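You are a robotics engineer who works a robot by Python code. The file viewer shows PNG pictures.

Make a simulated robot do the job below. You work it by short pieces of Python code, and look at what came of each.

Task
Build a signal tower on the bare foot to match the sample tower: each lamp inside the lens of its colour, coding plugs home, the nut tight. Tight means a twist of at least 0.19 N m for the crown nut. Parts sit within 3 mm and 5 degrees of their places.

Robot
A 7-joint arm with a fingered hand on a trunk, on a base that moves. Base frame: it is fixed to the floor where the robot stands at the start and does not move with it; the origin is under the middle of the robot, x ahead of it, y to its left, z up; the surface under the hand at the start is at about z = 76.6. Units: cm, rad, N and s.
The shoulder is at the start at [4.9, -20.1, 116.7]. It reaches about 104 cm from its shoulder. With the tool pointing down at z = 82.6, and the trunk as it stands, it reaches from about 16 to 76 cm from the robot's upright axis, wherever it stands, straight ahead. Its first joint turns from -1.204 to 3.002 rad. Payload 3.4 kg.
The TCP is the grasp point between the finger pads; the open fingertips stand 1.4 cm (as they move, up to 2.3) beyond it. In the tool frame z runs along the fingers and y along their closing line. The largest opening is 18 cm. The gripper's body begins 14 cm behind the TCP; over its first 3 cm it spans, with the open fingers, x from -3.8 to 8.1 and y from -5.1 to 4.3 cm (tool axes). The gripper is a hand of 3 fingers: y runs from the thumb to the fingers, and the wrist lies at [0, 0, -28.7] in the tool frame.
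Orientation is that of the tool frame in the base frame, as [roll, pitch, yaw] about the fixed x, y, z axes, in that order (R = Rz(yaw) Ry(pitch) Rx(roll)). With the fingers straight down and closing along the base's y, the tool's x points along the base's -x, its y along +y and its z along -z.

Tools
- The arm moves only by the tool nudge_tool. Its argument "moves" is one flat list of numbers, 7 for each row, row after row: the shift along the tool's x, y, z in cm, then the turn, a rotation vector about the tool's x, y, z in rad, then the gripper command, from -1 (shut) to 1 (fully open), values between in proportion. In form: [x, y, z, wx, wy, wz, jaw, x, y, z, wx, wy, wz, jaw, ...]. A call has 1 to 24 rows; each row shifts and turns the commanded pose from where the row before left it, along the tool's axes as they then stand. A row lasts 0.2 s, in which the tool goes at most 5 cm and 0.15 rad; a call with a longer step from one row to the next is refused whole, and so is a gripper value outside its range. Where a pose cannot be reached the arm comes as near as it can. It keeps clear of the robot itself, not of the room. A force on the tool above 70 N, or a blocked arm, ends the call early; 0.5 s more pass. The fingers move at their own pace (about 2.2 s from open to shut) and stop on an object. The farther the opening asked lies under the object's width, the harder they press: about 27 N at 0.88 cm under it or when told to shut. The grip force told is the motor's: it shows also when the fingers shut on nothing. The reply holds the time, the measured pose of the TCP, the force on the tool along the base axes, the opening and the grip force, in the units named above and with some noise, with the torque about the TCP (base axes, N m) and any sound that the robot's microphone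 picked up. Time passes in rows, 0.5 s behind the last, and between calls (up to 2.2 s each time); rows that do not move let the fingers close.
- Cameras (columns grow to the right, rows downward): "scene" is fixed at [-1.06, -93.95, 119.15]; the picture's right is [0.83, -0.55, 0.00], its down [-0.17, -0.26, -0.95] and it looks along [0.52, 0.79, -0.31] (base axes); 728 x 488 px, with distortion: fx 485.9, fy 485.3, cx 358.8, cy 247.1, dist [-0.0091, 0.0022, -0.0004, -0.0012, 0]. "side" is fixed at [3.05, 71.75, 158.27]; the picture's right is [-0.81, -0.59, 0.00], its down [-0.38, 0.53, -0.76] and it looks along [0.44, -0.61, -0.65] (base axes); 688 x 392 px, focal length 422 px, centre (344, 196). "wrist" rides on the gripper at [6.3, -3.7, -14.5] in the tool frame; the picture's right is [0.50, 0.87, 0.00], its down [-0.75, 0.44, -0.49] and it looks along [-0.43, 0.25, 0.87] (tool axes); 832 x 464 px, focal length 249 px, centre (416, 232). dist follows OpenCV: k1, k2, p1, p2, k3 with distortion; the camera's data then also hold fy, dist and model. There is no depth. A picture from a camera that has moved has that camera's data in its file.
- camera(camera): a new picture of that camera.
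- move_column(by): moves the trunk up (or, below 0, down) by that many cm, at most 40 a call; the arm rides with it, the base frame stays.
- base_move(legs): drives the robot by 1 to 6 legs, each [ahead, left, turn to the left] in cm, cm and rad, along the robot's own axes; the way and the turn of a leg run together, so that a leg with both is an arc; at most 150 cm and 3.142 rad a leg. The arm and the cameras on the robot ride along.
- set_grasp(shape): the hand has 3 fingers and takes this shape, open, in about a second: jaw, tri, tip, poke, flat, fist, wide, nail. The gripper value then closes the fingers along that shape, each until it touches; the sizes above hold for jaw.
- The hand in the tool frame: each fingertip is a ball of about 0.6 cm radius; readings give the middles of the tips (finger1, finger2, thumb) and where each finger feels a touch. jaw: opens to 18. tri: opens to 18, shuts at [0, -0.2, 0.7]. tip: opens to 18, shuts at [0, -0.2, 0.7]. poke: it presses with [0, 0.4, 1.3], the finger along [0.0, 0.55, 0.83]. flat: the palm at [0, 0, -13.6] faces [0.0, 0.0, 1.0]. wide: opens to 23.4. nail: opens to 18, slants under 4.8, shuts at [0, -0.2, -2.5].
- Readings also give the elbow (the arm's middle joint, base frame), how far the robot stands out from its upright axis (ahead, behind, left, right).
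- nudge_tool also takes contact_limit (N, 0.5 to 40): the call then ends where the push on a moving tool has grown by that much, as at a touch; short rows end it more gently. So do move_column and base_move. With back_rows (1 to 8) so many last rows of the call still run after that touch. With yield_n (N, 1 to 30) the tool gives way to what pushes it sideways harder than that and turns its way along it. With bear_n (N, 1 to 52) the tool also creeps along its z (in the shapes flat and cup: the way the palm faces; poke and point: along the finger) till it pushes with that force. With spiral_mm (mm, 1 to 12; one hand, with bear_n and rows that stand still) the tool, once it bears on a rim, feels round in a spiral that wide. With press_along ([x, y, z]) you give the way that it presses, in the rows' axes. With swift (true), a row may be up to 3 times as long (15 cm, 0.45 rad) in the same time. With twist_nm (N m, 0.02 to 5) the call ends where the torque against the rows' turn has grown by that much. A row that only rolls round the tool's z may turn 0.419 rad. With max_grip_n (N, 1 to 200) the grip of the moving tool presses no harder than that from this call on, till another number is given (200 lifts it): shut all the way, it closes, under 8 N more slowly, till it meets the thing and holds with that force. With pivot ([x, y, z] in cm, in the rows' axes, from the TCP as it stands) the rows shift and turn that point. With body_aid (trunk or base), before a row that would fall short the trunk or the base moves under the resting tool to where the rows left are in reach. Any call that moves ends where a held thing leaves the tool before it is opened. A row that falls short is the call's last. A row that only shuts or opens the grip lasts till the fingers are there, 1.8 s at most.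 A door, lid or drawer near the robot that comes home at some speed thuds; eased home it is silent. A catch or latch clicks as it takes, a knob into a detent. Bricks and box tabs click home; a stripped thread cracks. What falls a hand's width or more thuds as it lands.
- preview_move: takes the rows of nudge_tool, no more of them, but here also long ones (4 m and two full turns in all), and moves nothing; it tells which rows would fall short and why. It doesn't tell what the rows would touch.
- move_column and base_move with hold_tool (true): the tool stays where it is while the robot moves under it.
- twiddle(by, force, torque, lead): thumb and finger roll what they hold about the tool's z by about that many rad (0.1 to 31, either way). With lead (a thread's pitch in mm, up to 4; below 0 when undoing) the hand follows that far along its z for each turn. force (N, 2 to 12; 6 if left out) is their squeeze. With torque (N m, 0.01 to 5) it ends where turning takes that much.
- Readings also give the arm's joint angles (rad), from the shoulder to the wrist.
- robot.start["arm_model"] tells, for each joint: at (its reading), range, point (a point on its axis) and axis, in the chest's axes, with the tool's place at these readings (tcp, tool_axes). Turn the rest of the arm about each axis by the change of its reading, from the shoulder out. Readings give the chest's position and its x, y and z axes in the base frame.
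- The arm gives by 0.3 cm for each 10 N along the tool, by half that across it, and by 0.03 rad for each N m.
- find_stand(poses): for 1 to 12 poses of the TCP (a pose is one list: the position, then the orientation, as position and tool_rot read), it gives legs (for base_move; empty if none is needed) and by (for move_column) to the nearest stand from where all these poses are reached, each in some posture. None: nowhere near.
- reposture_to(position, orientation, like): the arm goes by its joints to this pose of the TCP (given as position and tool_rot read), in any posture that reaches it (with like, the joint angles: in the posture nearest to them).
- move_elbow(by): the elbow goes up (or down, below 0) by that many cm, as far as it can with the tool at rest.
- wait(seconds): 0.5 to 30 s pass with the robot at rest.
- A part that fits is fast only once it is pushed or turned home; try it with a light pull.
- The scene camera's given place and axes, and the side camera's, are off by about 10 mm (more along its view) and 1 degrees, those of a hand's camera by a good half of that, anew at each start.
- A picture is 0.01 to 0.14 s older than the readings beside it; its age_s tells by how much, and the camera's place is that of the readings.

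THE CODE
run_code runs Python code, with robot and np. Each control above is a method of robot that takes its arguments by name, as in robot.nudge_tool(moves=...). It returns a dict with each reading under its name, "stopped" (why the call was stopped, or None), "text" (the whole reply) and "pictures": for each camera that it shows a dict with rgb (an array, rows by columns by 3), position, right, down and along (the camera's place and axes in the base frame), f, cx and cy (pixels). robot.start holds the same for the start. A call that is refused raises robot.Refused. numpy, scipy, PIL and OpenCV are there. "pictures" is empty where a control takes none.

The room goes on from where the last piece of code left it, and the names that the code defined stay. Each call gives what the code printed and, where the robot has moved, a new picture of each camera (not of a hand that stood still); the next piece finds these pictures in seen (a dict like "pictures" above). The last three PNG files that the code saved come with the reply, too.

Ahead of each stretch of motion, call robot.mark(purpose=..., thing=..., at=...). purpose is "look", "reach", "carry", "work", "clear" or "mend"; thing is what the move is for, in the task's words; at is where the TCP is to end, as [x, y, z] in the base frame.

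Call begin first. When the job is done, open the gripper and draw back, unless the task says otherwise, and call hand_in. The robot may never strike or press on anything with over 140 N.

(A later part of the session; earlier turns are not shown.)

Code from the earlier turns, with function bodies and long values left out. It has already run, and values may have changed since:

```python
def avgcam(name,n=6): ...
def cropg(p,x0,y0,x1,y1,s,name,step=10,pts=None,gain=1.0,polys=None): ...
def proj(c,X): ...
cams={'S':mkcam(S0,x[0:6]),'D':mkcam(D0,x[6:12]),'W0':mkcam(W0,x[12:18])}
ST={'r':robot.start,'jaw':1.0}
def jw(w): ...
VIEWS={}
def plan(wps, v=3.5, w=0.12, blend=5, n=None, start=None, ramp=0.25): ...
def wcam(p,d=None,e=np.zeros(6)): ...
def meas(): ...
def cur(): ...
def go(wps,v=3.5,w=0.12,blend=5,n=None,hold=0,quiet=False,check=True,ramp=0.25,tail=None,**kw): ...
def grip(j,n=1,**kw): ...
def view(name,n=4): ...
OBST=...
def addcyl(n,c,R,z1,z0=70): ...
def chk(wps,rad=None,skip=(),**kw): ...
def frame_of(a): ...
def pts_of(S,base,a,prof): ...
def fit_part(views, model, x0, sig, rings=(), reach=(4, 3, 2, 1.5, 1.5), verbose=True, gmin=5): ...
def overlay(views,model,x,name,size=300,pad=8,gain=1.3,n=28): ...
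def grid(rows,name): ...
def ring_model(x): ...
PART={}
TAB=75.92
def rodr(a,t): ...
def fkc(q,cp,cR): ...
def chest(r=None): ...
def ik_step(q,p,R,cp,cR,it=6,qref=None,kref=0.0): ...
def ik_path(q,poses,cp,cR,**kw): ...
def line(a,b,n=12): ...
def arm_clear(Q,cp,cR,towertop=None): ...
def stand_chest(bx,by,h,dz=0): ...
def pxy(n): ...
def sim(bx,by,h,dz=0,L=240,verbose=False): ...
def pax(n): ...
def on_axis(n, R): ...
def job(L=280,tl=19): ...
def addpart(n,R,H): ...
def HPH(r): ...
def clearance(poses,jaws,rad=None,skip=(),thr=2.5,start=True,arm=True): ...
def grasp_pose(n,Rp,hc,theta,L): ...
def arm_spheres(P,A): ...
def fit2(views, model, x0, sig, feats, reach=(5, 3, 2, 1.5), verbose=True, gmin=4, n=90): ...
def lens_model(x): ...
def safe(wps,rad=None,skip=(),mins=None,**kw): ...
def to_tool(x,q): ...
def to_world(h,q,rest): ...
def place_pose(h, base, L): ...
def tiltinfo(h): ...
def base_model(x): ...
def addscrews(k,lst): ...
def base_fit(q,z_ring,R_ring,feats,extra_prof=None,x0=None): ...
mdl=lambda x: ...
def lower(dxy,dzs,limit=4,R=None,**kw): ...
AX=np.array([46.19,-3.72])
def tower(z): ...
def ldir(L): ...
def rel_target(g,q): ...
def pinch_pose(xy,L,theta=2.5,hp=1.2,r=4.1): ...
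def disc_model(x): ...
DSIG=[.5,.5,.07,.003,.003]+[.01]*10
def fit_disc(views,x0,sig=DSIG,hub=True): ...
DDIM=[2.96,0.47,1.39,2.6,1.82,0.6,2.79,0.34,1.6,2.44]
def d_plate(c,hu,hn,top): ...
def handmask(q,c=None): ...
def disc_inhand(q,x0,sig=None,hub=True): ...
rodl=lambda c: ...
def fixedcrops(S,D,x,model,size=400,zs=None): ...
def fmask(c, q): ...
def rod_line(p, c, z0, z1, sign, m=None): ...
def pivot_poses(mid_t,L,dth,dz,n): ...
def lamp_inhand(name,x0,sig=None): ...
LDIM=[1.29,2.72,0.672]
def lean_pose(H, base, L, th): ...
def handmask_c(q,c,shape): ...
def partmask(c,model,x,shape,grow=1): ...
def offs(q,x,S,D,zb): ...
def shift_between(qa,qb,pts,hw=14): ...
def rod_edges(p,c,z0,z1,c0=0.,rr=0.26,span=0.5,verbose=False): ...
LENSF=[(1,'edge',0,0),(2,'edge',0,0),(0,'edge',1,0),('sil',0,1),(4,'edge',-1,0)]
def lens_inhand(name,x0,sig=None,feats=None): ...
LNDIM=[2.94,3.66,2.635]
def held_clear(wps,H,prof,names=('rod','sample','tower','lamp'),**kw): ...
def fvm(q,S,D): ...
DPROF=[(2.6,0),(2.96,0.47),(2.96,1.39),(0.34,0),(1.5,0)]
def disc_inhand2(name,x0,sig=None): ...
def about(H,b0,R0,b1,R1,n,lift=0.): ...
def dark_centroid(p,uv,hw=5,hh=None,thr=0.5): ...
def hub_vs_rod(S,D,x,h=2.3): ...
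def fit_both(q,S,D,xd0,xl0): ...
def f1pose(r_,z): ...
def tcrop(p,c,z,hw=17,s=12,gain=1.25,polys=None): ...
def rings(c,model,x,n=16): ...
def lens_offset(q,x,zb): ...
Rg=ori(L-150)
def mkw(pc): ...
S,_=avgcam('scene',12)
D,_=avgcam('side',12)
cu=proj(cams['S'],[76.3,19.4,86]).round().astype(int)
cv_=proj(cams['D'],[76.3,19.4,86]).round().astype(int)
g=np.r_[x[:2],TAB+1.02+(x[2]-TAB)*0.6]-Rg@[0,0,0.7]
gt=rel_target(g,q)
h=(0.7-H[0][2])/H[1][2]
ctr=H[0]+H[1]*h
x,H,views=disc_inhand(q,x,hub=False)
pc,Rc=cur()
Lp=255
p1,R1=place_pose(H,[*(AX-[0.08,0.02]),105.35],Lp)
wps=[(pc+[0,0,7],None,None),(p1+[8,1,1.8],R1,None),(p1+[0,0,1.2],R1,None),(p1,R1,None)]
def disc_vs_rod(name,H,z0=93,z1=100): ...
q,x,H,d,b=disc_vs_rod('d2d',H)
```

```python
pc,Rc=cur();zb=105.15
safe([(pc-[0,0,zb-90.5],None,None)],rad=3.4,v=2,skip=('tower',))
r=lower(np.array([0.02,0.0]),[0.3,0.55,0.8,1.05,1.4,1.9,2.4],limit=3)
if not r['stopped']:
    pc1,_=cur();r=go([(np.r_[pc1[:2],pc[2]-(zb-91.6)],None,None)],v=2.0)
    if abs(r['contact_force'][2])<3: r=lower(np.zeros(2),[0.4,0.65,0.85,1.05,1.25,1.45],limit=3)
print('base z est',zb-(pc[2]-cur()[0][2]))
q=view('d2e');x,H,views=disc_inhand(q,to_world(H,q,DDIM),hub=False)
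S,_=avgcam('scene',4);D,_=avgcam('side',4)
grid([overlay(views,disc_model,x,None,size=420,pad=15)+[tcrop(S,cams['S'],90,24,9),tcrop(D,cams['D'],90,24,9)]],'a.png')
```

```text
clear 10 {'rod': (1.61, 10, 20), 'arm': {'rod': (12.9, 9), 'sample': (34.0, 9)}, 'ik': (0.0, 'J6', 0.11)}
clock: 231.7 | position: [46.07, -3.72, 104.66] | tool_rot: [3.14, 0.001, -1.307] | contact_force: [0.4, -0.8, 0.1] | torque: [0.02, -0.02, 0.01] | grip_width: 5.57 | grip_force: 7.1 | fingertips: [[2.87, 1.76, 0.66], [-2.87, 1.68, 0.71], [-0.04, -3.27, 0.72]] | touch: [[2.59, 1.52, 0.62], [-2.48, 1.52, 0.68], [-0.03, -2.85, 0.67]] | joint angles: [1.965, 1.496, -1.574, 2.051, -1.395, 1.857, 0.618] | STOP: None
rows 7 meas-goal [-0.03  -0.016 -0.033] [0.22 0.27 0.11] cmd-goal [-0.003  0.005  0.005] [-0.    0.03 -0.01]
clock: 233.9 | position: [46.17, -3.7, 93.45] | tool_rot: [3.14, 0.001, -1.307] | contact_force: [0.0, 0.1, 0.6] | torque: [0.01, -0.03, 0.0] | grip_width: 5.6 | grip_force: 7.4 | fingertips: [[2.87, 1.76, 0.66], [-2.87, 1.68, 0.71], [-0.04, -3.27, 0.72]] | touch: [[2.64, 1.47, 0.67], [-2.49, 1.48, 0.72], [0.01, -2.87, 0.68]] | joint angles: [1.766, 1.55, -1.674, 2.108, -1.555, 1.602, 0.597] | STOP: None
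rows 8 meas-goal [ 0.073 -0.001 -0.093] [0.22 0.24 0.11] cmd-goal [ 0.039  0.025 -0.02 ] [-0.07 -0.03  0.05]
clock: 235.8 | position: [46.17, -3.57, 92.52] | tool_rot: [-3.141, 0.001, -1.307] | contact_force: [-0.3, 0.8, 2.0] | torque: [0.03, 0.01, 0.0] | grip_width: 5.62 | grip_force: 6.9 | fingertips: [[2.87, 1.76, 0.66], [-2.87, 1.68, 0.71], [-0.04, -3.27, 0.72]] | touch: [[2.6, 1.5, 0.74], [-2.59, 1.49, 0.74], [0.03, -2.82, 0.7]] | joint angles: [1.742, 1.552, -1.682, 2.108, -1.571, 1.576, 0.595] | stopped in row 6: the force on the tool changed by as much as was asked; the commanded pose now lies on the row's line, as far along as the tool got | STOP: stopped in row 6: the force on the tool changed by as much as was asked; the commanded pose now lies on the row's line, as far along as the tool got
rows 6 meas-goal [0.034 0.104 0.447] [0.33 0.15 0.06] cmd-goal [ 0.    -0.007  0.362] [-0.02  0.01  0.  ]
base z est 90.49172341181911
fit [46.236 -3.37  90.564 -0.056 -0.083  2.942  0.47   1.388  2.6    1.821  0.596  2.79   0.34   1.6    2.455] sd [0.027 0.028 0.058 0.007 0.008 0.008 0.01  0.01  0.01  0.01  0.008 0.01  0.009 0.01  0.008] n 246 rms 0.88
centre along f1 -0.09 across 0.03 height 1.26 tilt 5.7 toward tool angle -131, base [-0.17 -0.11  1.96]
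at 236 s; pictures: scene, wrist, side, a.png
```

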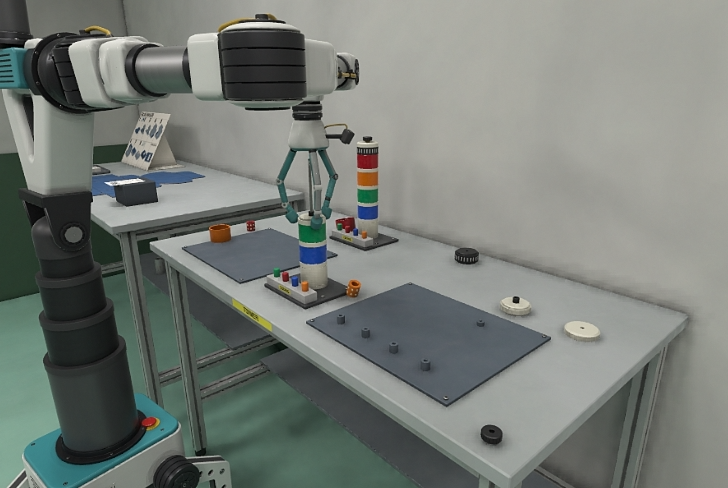

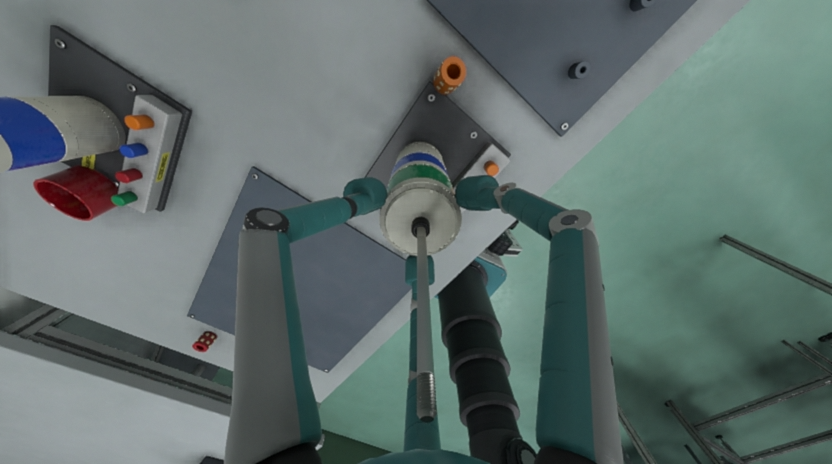

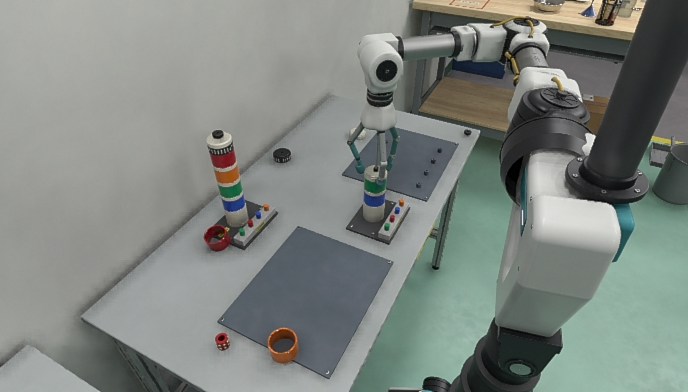

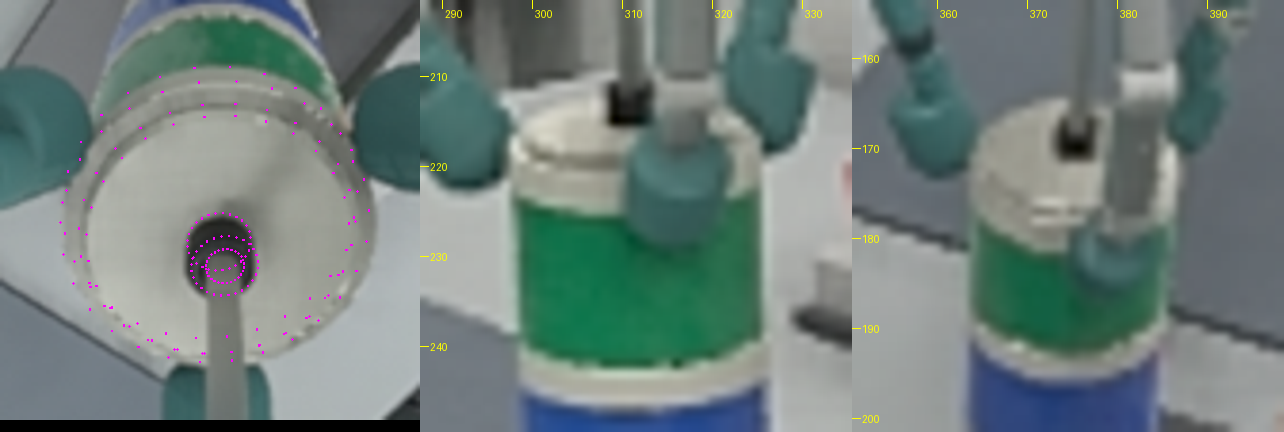

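```python
tower(92.4);addcyl('hub',AX,0.6,93.4);addpart('lampO',1.25,2.75)
L=260;g,Rg=grasp_pose('lampO',1.25,1.9,0,L);a=pax('lampO');pre=g+a*5
def mkw(pc): return [(pc+[0,0,2.6],None,None),(pc+ldir(258)*7.5+[0,0,3.0],None,None),(pre+[-1.5,-0.5,5],Rg,jw(4.0)),(pre,Rg,jw(4.0))]
pc,Rc=cur();j0=ST['jaw'];ST['jaw']=jw(7.0);c=safe(mkw(pc),v=3.0,blend=2,mins={'arm':3})
poses,jaws,_=plan(mkw(pc),v=3.0,blend=2);c2=clearance(poses[2:],jaws[2:],start=False);print(c2);chk(mkw(pc)+[(g,None,None)],v=3.0,blend=1);ST['jaw']=j0
assert c2.get('rod',(9,))[0]>0.8 and c2.get('tower',(9,))[0]>0.5
robot.mark(purpose='clear',thing='third deck disc',at=[float(v) for v in pc+ldir(258)*7.5+[0,0,3]])
r=grip(jw(7.0));pc,Rc=cur()
robot.mark(purpose='reach',thing='orange lamp',at=[float(v) for v in g])
r=go(mkw(pc),v=3.0,blend=2)
q=view('lampO1');views=[(q,wcam(q),handmask(q))]
S,_=avgcam('scene',6);D,_=avgcam('side',6)
x=fit_part(views,ring_model,np.r_[PART['lampO'][:5],LDIM],[.4,.4,.08,.04,.04,.005,.02,.01],rings=[(1,0),(2,0)],reach=(5,4,3,2,1.5))
grid([overlay(views,ring_model,x,None,size=420,pad=14)+[tcrop(S,cams['S'],88,30,7),tcrop(D,cams['D'],88,30,7)]],'a.png')
```

```text
clear 11 {'rod': (1.61, 0, 20), 'tower': (0.61, 2, 2), 'arm': {'rod': (13.2, 0), 'sample': (34.3, 0)}, 'ik': (0.0, 'J6', 0.34)}
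{'tower': (1.57, 0, 1)}
clear 14 {'rod': (1.61, 0, 20), 'table': (0.77, 14, 0), 'lampO': (0.84, 14, 1), 'tower': (0.61, 1, 2), 'matR': (0.7, 14, 10), 'foot': (1.57, 14, 1), 'arm': {'rod': (13.1, 0), 'sample': (34.2, 0)}, 'ik': (0.0, 'J6', 0.33)}
clock: 236.9 | position: [46.13, -3.54, 92.48] | tool_rot: [3.14, 0.001, -1.307] | contact_force: [-0.1, 0.6, 0.1] | mean force: [0.05, -0.07, 0.59] | torque: [0.02, 0.0, 0.01] | grip_width: 6.97 | grip_force: 0.1 | fingertips: [[3.51, 2.06, 0.71], [-3.42, 1.97, 0.69], [0.0, -4.04, 0.72]] | joint angles: [1.742, 1.552, -1.682, 2.112, -1.573, 1.576, 0.597] | STOP: None
rows 1 meas-goal [-0.006  0.141  0.046] [0.31 0.26 0.05] cmd-goal [-0.014 -0.009 -0.001] [ 0.04  0.02 -0.03]
clock: 239.7 | position: [50.94, -14.8, 83.6] | tool_rot: [-3.033, 0.349, -1.204] | contact_force: [-0.1, -0.3, 0.5] | torque: [-0.03, -0.01, -0.01] | grip_width: 3.9 | grip_force: 0.1 | fingertips: [[2.3, 1.39, 0.68], [-2.28, 1.24, 0.72], [0.07, -2.73, 0.77]] | joint angles: [1.613, 1.733, -1.908, 1.637, -1.21, 1.19, -0.276] | STOP: None
rows 11 meas-goal [ 0.046 -0.025  0.018] [ 0.02  0.11 -0.06] cmd-goal [-0.001 -0.014 -0.009] [-0.04  0.   -0.01]
fit [ 50.686 -11.948  76.513   0.044  -0.41    1.289   2.722   0.692] sd [0.026 0.044 0.058 0.007 0.009 0.004 0.02  0.007] n 236 rms 0.52
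at 240 s; pictures: scene, wrist, side, a.png
```

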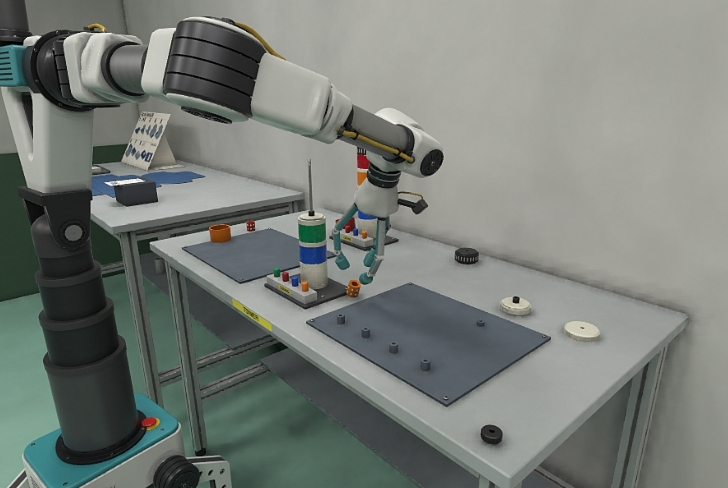

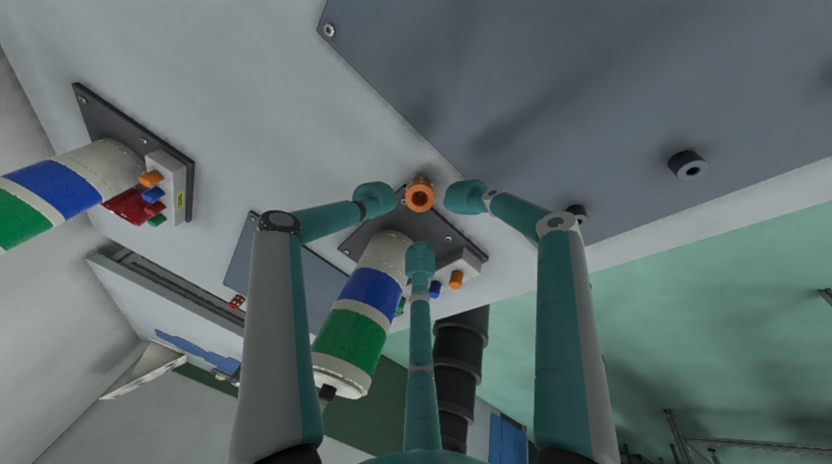

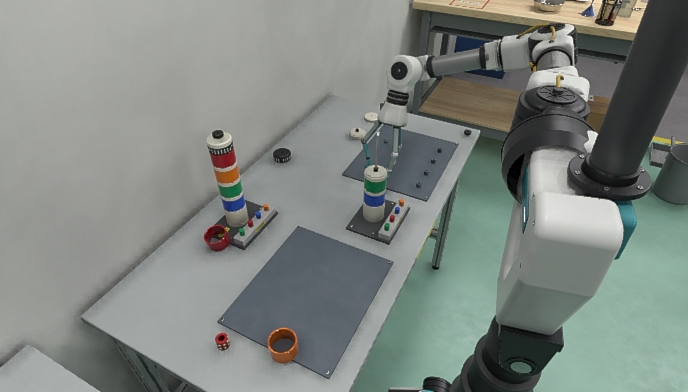

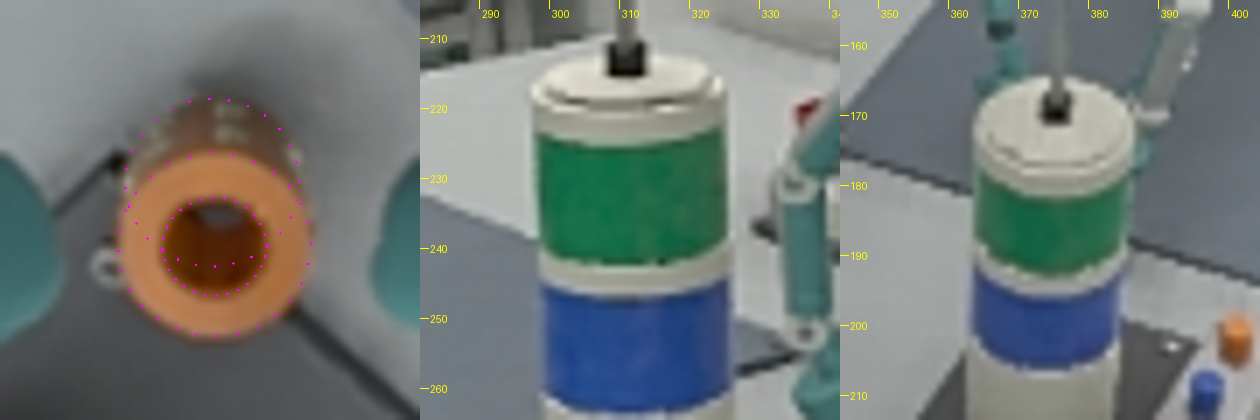

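```python
PART['lampO'][:5]=x[:5];addpart('lampO',1.25,2.75);a=pax('lampO')
g,Rg=grasp_pose('lampO',1.25,1.9,0,L);gt=rel_target(g,q)
wps=[(gt+a*2.5,Rg,None),(gt,Rg,None)]
safe(wps,v=1.5,blend=1)
r=go(wps,v=1.5,blend=1)
q,x,H,views=lamp_inhand('lampO2',x,[.3,.3,.1,.02,.02,.005,.02,.01]);h=(0.7-H[0][2])/H[1][2];ctr=H[0]+H[1]*h
assert np.hypot(*ctr[:2])<0.25 and 1.5<h<2.3
r=grip(-1,n=2,max_grip_n=5)
q,x,H,views=lamp_inhand('lampO3',np.r_[x[:5],LDIM])
overlay(views,ring_model,x,'a.png',size=400,pad=25)
```

```text
clear 5 {'table': (0.71, 5, 0), 'lampO': (0.84, 5, 2), 'matR': (0.69, 5, 10), 'foot': (1.64, 5, 1), 'arm': {'rod': (15.6, 4), 'sample': (41.9, 4)}, 'ik': (0.0, 'J3', 0.56)}
clock: 241.0 | position: [50.85, -12.98, 78.85] | tool_rot: [-3.043, 0.382, -1.207] | contact_force: [-0.1, 0.3, 0.3] | torque: [0.01, -0.01, 0.0] | grip_width: 3.9 | grip_force: 0.0 | fingertips: [[2.3, 1.39, 0.68], [-2.28, 1.24, 0.72], [0.07, -2.73, 0.77]] | joint angles: [1.541, 1.665, -1.99, 1.606, -1.14, 1.054, -0.321] | STOP: None
rows 5 meas-goal [ 0.077 -0.067 -0.043] [ 0.15  0.06 -0.24] cmd-goal [-0.002  0.018  0.004] [0.04 0.04 0.01]
fit [ 50.784 -12.111  76.532   0.046  -0.397   1.286   2.726   0.714] sd [0.026 0.04  0.048 0.005 0.006 0.004 0.019 0.006] n 236 rms 0.64
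centre [ 0.068 -0.017  0.7  ] h 1.7751604523145021 tilt 0.8 toward tool angle 31, base [ 0.09 -0.    2.47]
clock: 242.7 | position: [50.81, -12.94, 78.81] | tool_rot: [-3.043, 0.382, -1.207] | contact_force: [-0.3, -0.1, 0.4] | mean force: [0.03, -0.04, -0.25] | torque: [0.01, -0.02, 0.0] | grip_width: 2.15 | grip_force: 3.4 | fingertips: [[1.56, 0.94, 0.8], [-1.48, 0.87, 0.74], [0.02, -1.7, 0.67]] | touch: [[1.14, 0.76, 0.77], [-1.13, 0.72, 0.73], [0.06, -1.25, 0.7]] | joint angles: [1.541, 1.665, -1.99, 1.607, -1.14, 1.052, -0.319] | STOP: None
rows 2 meas-goal [ 0.04  -0.045 -0.087] [ 0.12  0.02 -0.25] cmd-goal [-0.005 -0.023  0.006] [-0.03 -0.1   0.04]
fit [ 50.692 -12.114  76.619   0.042  -0.405   1.287   2.722   0.698] sd [0.03  0.046 0.055 0.007 0.008 0.005 0.02  0.006] n 160 rms 0.58
centre [0.05  0.046 0.7  ] h 1.6434278875928892 tilt 0.4 toward tool angle 8, base [0.06 0.05 2.34]
at 243 s; pictures: scene, wrist, side, a.png
```

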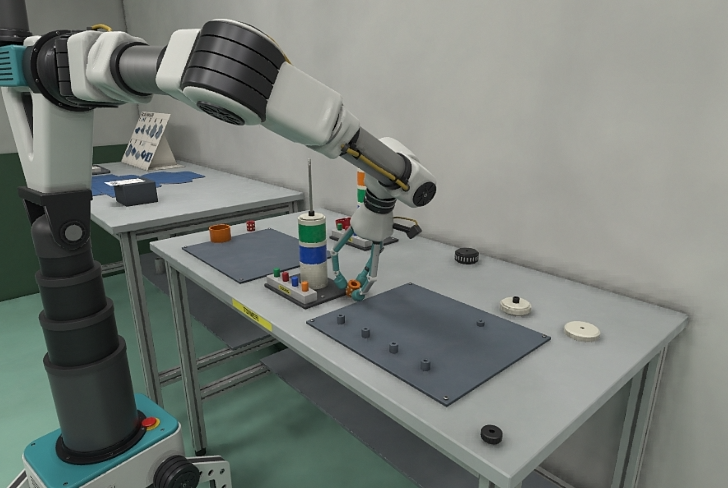

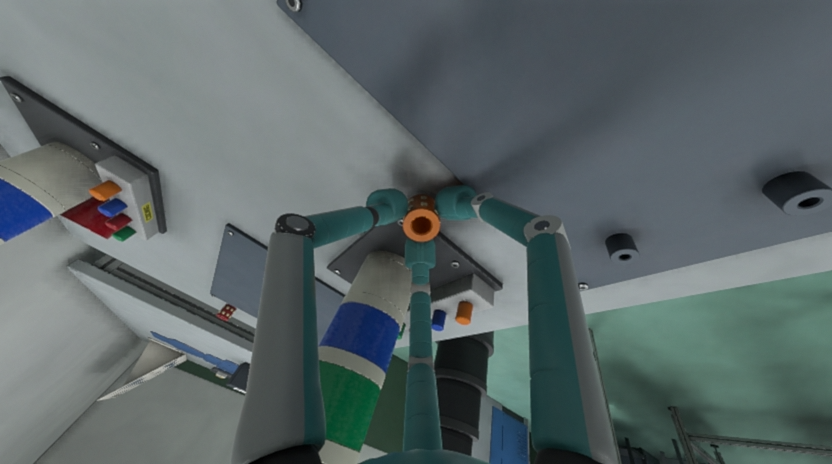

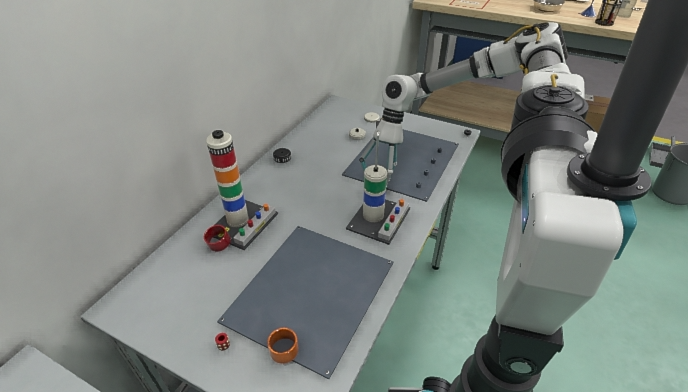

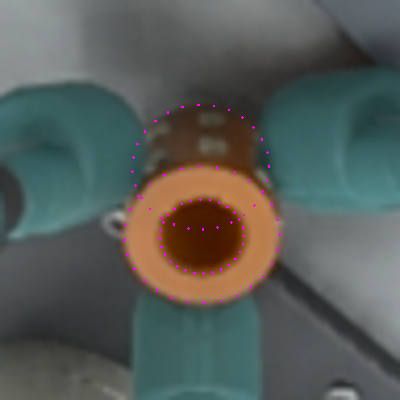

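```python
OBST.pop('lampO',None)
pc,Rc=cur();Lp=255
H=(H[0],np.array([0,0,-1.]))
p1,R1=place_pose(H,[*(AX-[0.08,0.0]),105.5],Lp)
wps=[(pc+a*5,None,None),(p1+[2.5,-6.5,1.5],R1,None),(p1+[0,0,1.2],R1,None),(p1,R1,None)]
LAMPP=[(1.29,0),(0.67,0),(1.29,2.7)]
safe(wps,rad=1.8,v=3.5,blend=2.5);b=held_clear(wps,H,LAMPP,v=3.5,blend=2.5);assert b['rod'][0]>0.6
robot.mark(purpose='carry',thing='orange lamp',at=[float(p1[0]),float(p1[1]),94.8])
r=go(wps,v=3.5,blend=2.5)
q,x,H,views=lamp_inhand('lampO4',to_world(H,{'tcp':meas()},LDIM))
o,n,w=rod_edges(q,wcam(q),94.5,99);e=(x[:3]-np.r_[AX,0])@n-o;print('lamp-rod %.3f'%e,'w',w)
assert r['grip_force']>3 and np.hypot(*H[0][:2])<0.3 and abs(e)<0.25
pc,Rc=cur()
r=lower(-e*n[:2]*0.7,[0.5,1.0,1.5,2.0],limit=3)
if not r['stopped']: r=go([(np.r_[cur()[0][:2],pc[2]-(105.35-94.1)],None,None)],v=2.0)
q,x,H,views=lamp_inhand('lampO5',to_world(H,{'tcp':meas()},LDIM))
S,_=avgcam('scene',8);D,_=avgcam('side',8)
o,n,w=rod_edges(q,wcam(q),98.5,102.5);print('rod off %.3f w %.2f'%(o,w),n.round(2),'lamp-rod %.3f'%((x[:3]-np.r_[AX,0])@n-o))
grid([overlay(views,ring_model,x,None,size=480,pad=25)+[tcrop(S,cams['S'],94.3,14,17,polys=rings(cams['S'],ring_model,x)),tcrop(D,cams['D'],94.3,14,17,polys=rings(cams['D'],ring_model,x))]],'a.png')
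```

```text
clear 15 {'rod': (2.48, 15, 0), 'table': (1.05, 0, 0), 'matR': (1.42, 0, 10), 'foot': (1.51, 0, 1), 'arm': {'rod': (15.8, 0), 'sample': (42.1, 0)}, 'ik': (0.0, 'J6', 0.03)}
held {'rod': (1.11, 15), 'sample': (33.88, 15), 'tower': (5.17, 7)}
clock: 246.2 | position: [46.17, -3.6, 107.94] | tool_rot: [3.14, 0.001, -1.308] | contact_force: [0.1, -0.1, -0.6] | torque: [-0.01, 0.0, 0.03] | grip_width: 2.05 | grip_force: 3.9 | fingertips: [[1.46, 0.92, 0.71], [-1.49, 0.8, 0.67], [-0.01, -1.71, 0.74]] | touch: [[1.2, 0.7, 0.84], [-1.11, 0.61, 0.64], [0.02, -1.31, 0.82]] | joint angles: [1.731, 1.464, -1.274, 2.019, -1.381, 1.93, 0.63] | STOP: None
rows 15 meas-goal [0.03  0.048 0.097] [0.03 0.1  0.06] cmd-goal [ 0.021 -0.004  0.031] [-0.01 -0.02 -0.04]
fit [ 46.081  -3.568 105.41    0.021  -0.013   1.285   2.716   0.689] sd [0.027 0.026 0.068 0.007 0.007 0.005 0.02  0.007] n 154 rms 0.6
centre [-0.021  0.045  0.7  ] h 1.8306169284644986 tilt 1.3 toward tool angle 137, base [-0.05  0.07  2.53]
lamp-rod 0.162 w 0.5051542943055102
clock: 247.5 | position: [46.18, -3.81, 105.91] | tool_rot: [-3.142, 0.003, -1.306] | contact_force: [-0.1, 0.2, -0.2] | torque: [0.02, -0.03, 0.02] | grip_width: 2.11 | grip_force: 3.4 | fingertips: [[1.46, 0.92, 0.71], [-1.49, 0.8, 0.67], [-0.01, -1.71, 0.74]] | touch: [[1.2, 0.71, 0.72], [-1.09, 0.72, 0.69], [0.01, -1.28, 0.77]] | joint angles: [1.695, 1.492, -1.292, 2.044, -1.403, 1.881, 0.618] | STOP: None
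rows 4 meas-goal [ 0.097 -0.075  0.036] [0.17 0.09 0.21] cmd-goal [-0.013 -0.002 -0.017] [ 0.04  0.   -0.04]
clock: 249.3 | position: [46.09, -3.7, 96.66] | tool_rot: [3.14, 0.003, -1.306] | contact_force: [-0.8, 0.1, 0.0] | torque: [0.04, 0.03, -0.01] | grip_width: 2.11 | grip_force: 3.9 | fingertips: [[1.46, 0.92, 0.71], [-1.49, 0.8, 0.67], [-0.01, -1.71, 0.74]] | touch: [[1.26, 0.71, 0.65], [-1.11, 0.66, 0.72], [-0.05, -1.2, 0.77]] | joint angles: [1.531, 1.545, -1.382, 2.101, -1.525, 1.656, 0.597] | STOP: None
rows 7 meas-goal [0.02  0.038 0.036] [0.11 0.15 0.24] cmd-goal [ 0.009  0.004 -0.023] [ 0.03  0.07 -0.01]
fit [46.022 -3.705 94.188  0.029  0.005  1.288  2.716  0.699] sd [0.027 0.026 0.067 0.007 0.007 0.005 0.02  0.007] n 156 rms 0.65
centre [-0.007  0.014  0.7  ] h 1.772776029166396 tilt 1.6 toward tool angle 89, base [-0.01  0.06  2.47]
rod off -0.096 w 0.58 [0.69 0.72 0.  ] lamp-rod -0.009
at 249 s; pictures: scene, wrist, side, a.png
```

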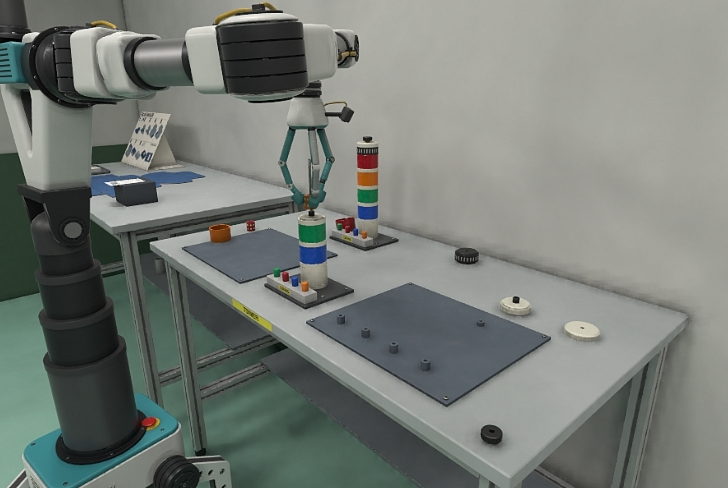

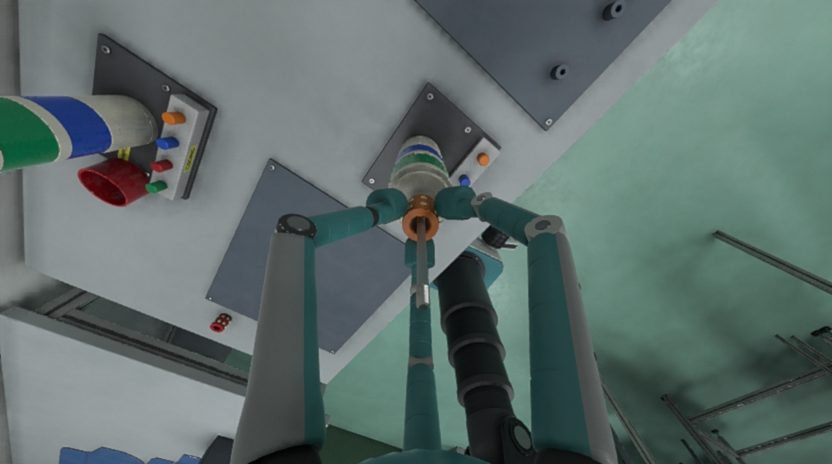

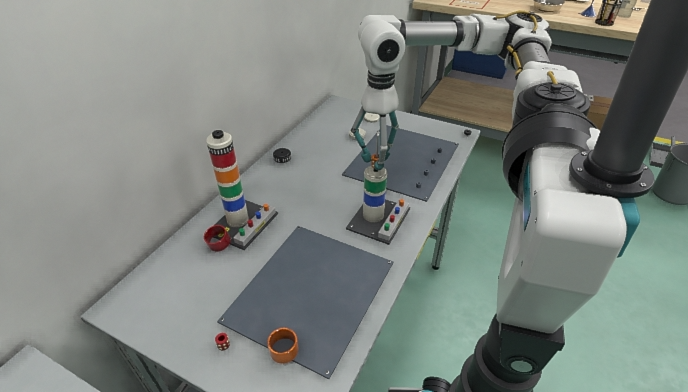

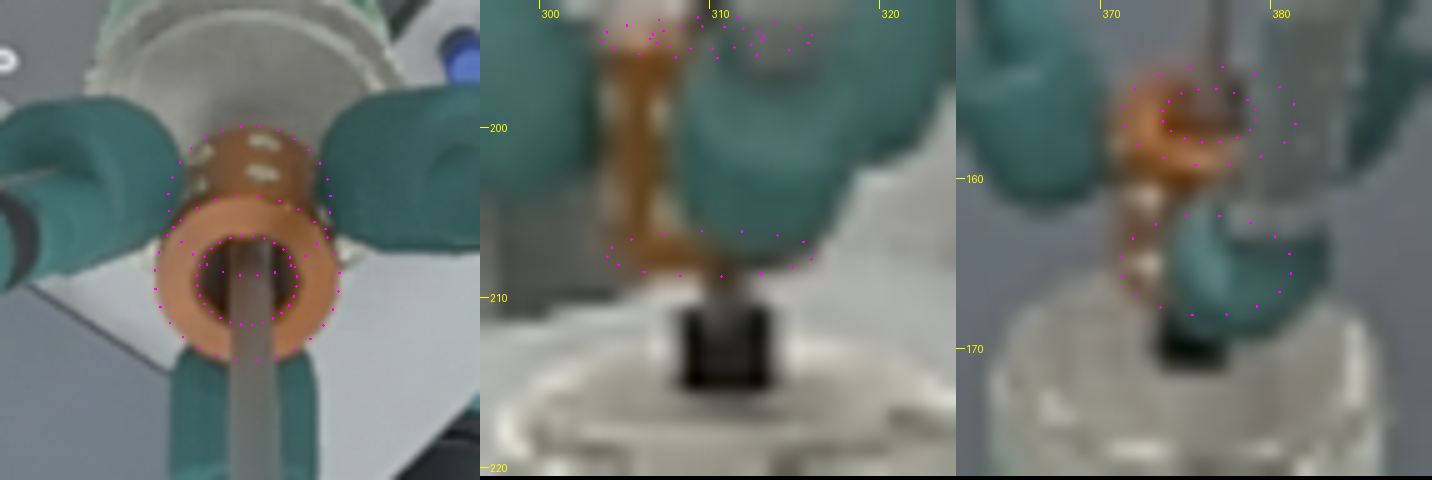

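```python
xprev=x.copy();z0=cur()[0][2]
r=lower(np.array([0.07,0.0]),[0.3,0.5,0.7,0.9,1.1,1.3,1.5,1.7,1.9,2.05,2.2],limit=3)
print('down',z0-cur()[0][2])
q,x,H,views=lamp_inhand('lampO6',to_world(H,{'tcp':meas()},LDIM))
S,_=avgcam('scene',8);D,_=avgcam('side',8)
o,n,w=rod_edges(q,wcam(q),97,101);print('rod off %.3f w %.2f'%(o,w),n.round(2),'lamp-rod %.3f'%((x[:3]-np.r_[AX,0])@n-o),'tilt change',x[3:5]-xprev[3:5])
grid([overlay(views,ring_model,x,None,size=480,pad=25)+[tcrop(S,cams['S'],93.8,14,17),tcrop(D,cams['D'],93.8,14,17)]],'a.png')
```

```text
clock: 251.8 | position: [46.25, -3.69, 95.07] | tool_rot: [3.14, 0.003, -1.308] | contact_force: [1.2, -0.2, 0.0] | torque: [-0.01, 0.0, -0.01] | grip_width: 2.11 | grip_force: 4.4 | fingertips: [[1.48, 0.93, 0.72], [-1.5, 0.87, 0.67], [0.05, -1.66, 0.71]] | touch: [[1.21, 0.76, 0.83], [-1.09, 0.71, 0.71], [-0.03, -1.3, 0.66]] | joint angles: [1.501, 1.546, -1.396, 2.105, -1.55, 1.62, 0.597] | heard: snap | stopped in row 10: the force on the tool changed by as much as was asked; the commanded pose now lies on the row's line, as far along as the tool got | STOP: stopped in row 10: the force on the tool changed by as much as was asked; the commanded pose now lies on the row's line, as far along as the tool got
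rows 11 meas-goal [0.101 0.044 0.668] [0.08 0.07 0.13] cmd-goal [-0.009 -0.012  0.62 ] [-0.03 -0.01  0.04]
down 1.5800112353051077
fit [46.192 -3.741 92.685  0.012 -0.003  1.286  2.719  0.71 ] sd [0.031 0.027 0.069 0.008 0.008 0.005 0.02  0.007] n 155 rms 0.8
centre [0.045 0.051 0.7  ] h 1.6847184393181855 tilt 0.5 toward tool angle 105, base [0.04 0.07 2.38]
rod off -0.530 w 0.44 [0.68 0.73 0.  ] lamp-rod 0.515 tilt change [-0.017 -0.008]
at 252 s; pictures: scene, wrist, side, a.png
```

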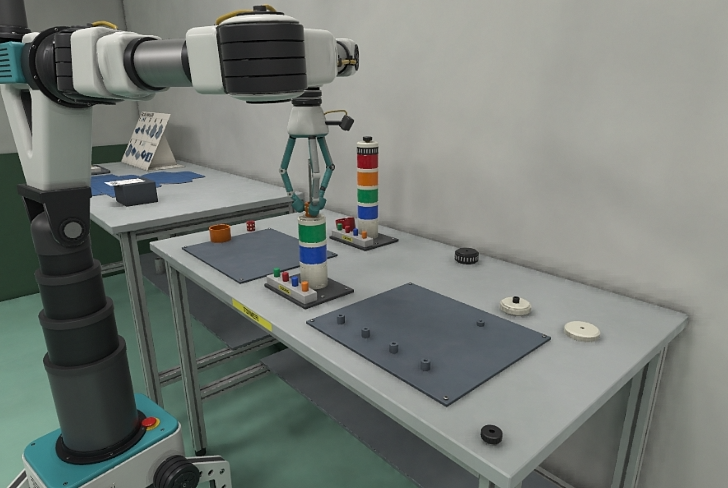

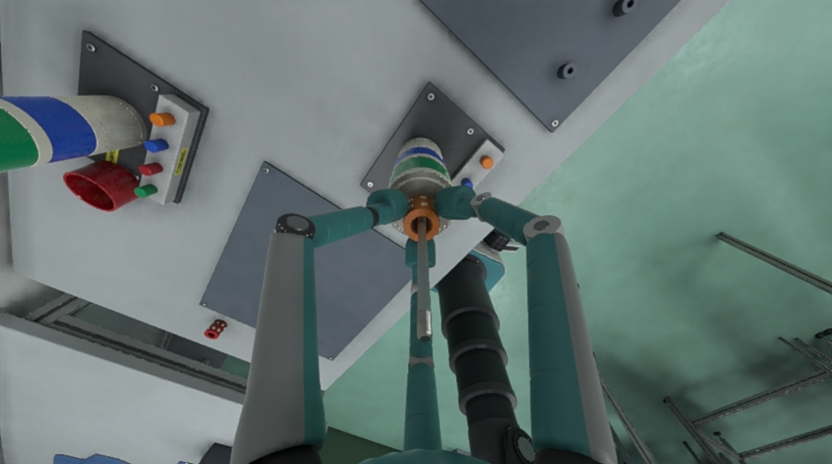

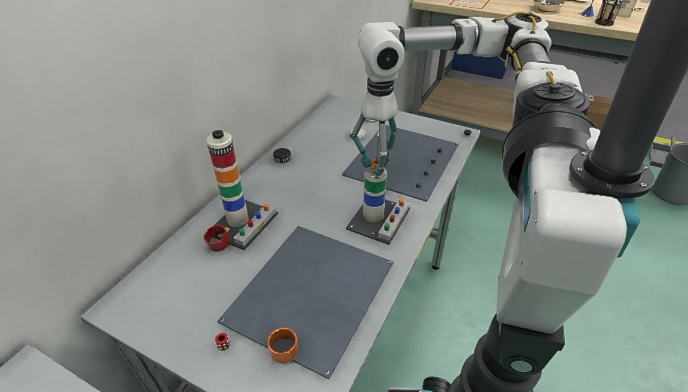

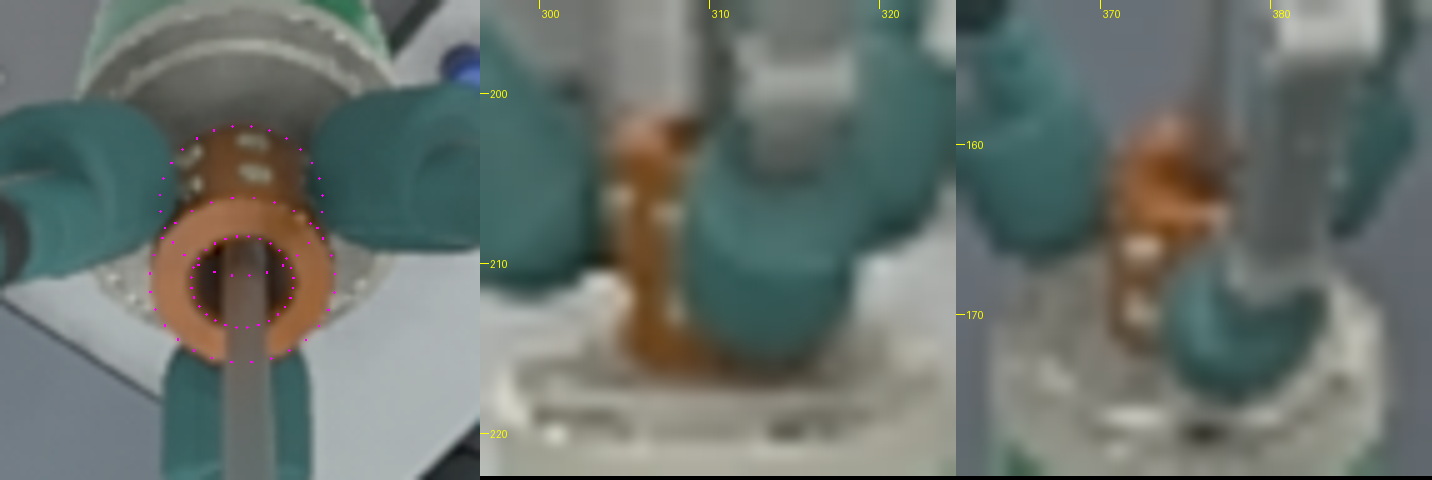

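```python
OBST.pop('hub',None);addcyl('lamp',AX,1.27,95.15)
pc,Rc=cur();j0=ST['jaw'];ST['jaw']=jw(3.5);print(ST['r']['elbow'])
for L in (200,225,255):
    g,Rg=grasp_pose('lensO',2.93,2.4,0,L);pre=g+[0,0,4.5]
    wA=[(pc+[0,0,13.2],None,None),(pre+[1,-8,10],Rg,jw(7.4)),(pre,Rg,jw(7.4))]
    print(L);chk(wA,v=4,blend=2.5);chk(wA+[(g,None,None)],v=4,blend=2.5)
ST['jaw']=j0
```

```text
[25.09, -32.11, 122.22]
200
clear 22 {'rod': (1.24, 6, 0), 'tower': (1.32, 0, 2), 'lamp': (0.47, 0, 2), 'arm': {'rod': (7.2, 18), 'sample': (21.8, 20)}, 'ik': (0.0, 'J6', 0.08)}
clear 24 {'rod': (1.44, 0, 2), 'table': (2.41, 24, 0), 'lensO': (0.86, 24, 0), 'tower': (1.32, 0, 2), 'matL': (1.81, 24, 0), 'lamp': (0.47, 0, 2), 'arm': {'rod': (6.1, 23), 'sample': (21.4, 23)}, 'ik': (0.0, 'J6', 0.1)}
225
clear 22 {'rod': (1.27, 6, 0), 'tower': (1.32, 0, 2), 'lamp': (0.47, 0, 2), 'arm': {'rod': (7.1, 18), 'sample': (21.8, 21)}, 'ik': (0.0, 'J6', 0.08)}
clear 24 {'rod': (1.33, 7, 0), 'table': (2.41, 24, 0), 'lensO': (0.86, 24, 1), 'tower': (1.32, 0, 2), 'matL': (1.81, 24, 0), 'lamp': (0.47, 0, 2), 'arm': {'rod': (6.0, 23), 'sample': (21.4, 23)}, 'ik': (0.0, 'J6', 0.1)}
255
clear 22 {'rod': (1.27, 6, 0), 'tower': (1.32, 0, 2), 'lamp': (0.47, 0, 2), 'arm': {'rod': (6.9, 17), 'sample': (21.8, 21)}, 'ik': (0.0, 'J6', 0.08)}
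clear 24 {'rod': (1.3, 7, 0), 'table': (2.41, 24, 0), 'lensO': (0.86, 24, 0), 'tower': (1.32, 0, 2), 'matL': (1.81, 24, 0), 'lamp': (0.47, 0, 2), 'arm': {'rod': (5.8, 23), 'sample': (21.4, 23)}, 'ik': (0.0, 'J6', 0.1)}
at 252 s; pictures: none, as the robot has not moved
```

```python
L=245;g,Rg=grasp_pose('lensO',2.93,2.4,0,L);pre=g+[0,0,4.5]
def mkw(pc): return [(pc+[0,0,13.4],None,None),(pre+[1,-8,10],Rg,jw(7.4)),(pre,Rg,jw(7.4))]
pc,Rc=cur();j0=ST['jaw'];ST['jaw']=jw(3.5);c=safe(mkw(pc),v=4,blend=2.5,mins={'arm':3});ST['jaw']=j0
robot.mark(purpose='clear',thing='orange lamp',at=[float(v) for v in pc+[0,0,13]])
r=grip(jw(3.5));pc,Rc=cur()
robot.mark(purpose='reach',thing='orange lens',at=[float(v) for v in g])
r=go(mkw(pc),v=4,blend=2.5);print(r['elbow'])
q=view('lensO1');views=[(q,wcam(q),handmask(q))]
x=fit2(views,lens_model,np.r_[PART['lensO'][:2],76.62,0,0,LNDIM],[.4,.4,.08,.02,.02,.01,.03,.01],LENSF)
S,_=avgcam('scene',4);D,_=avgcam('side',4)
grid([overlay(views,lens_model,x,None,size=420,pad=12,n=30)+[tcrop(S,cams['S'],91,30,7),tcrop(D,cams['D'],91,30,7)]],'a.png')
```

```text
clear 22 {'rod': (1.31, 6, 0), 'tower': (1.32, 0, 2), 'lamp': (0.47, 0, 2), 'arm': {'rod': (7.0, 18), 'sample': (21.8, 21)}, 'ik': (0.0, 'J6', 0.08)}
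clock: 253.2 | position: [46.25, -3.66, 95.09] | tool_rot: [-3.142, 0.003, -1.306] | contact_force: [0.5, -0.3, -0.7] | mean force: [-0.02, -0.15, 0.12] | torque: [-0.05, -0.01, 0.01] | grip_width: 3.41 | grip_force: 0.0 | fingertips: [[1.96, 1.19, 0.68], [-2.01, 1.24, 0.8], [-0.03, -2.41, 0.73]] | joint angles: [1.501, 1.546, -1.396, 2.105, -1.55, 1.62, 0.597] | STOP: None
rows 1 meas-goal [0.11  0.086 0.068] [0.13 0.02 0.21] cmd-goal [0.012 0.009 0.003] [-0.05 -0.03 -0.04]
clock: 257.9 | position: [39.8, 42.02, 84.21] | tool_rot: [-3.139, -0.002, -1.482] | contact_force: [-0.4, 0.2, 0.2] | torque: [-0.01, -0.01, 0.03] | grip_width: 7.39 | grip_force: 0.0 | fingertips: [[3.87, 2.19, 0.77], [-3.84, 2.26, 0.76], [0.02, -4.26, 0.67]] | joint angles: [1.415, 0.271, -1.557, 1.672, -1.778, 1.553, 1.616] | STOP: None
rows 22 meas-goal [ 0.052 -0.018  0.05 ] [-0.1  -0.16  0.09] cmd-goal [-0.04   0.019 -0.017] [0.04 0.06 0.  ]
[47.85, 7.25, 114.57]
fit [39.745 41.817 76.67   0.004  0.009  2.935  3.637  2.651] sd [0.013 0.016 0.049 0.003 0.003 0.007 0.024 0.007] n 290 rms 0.64
at 258 s; pictures: scene, wrist, side, a.png
```

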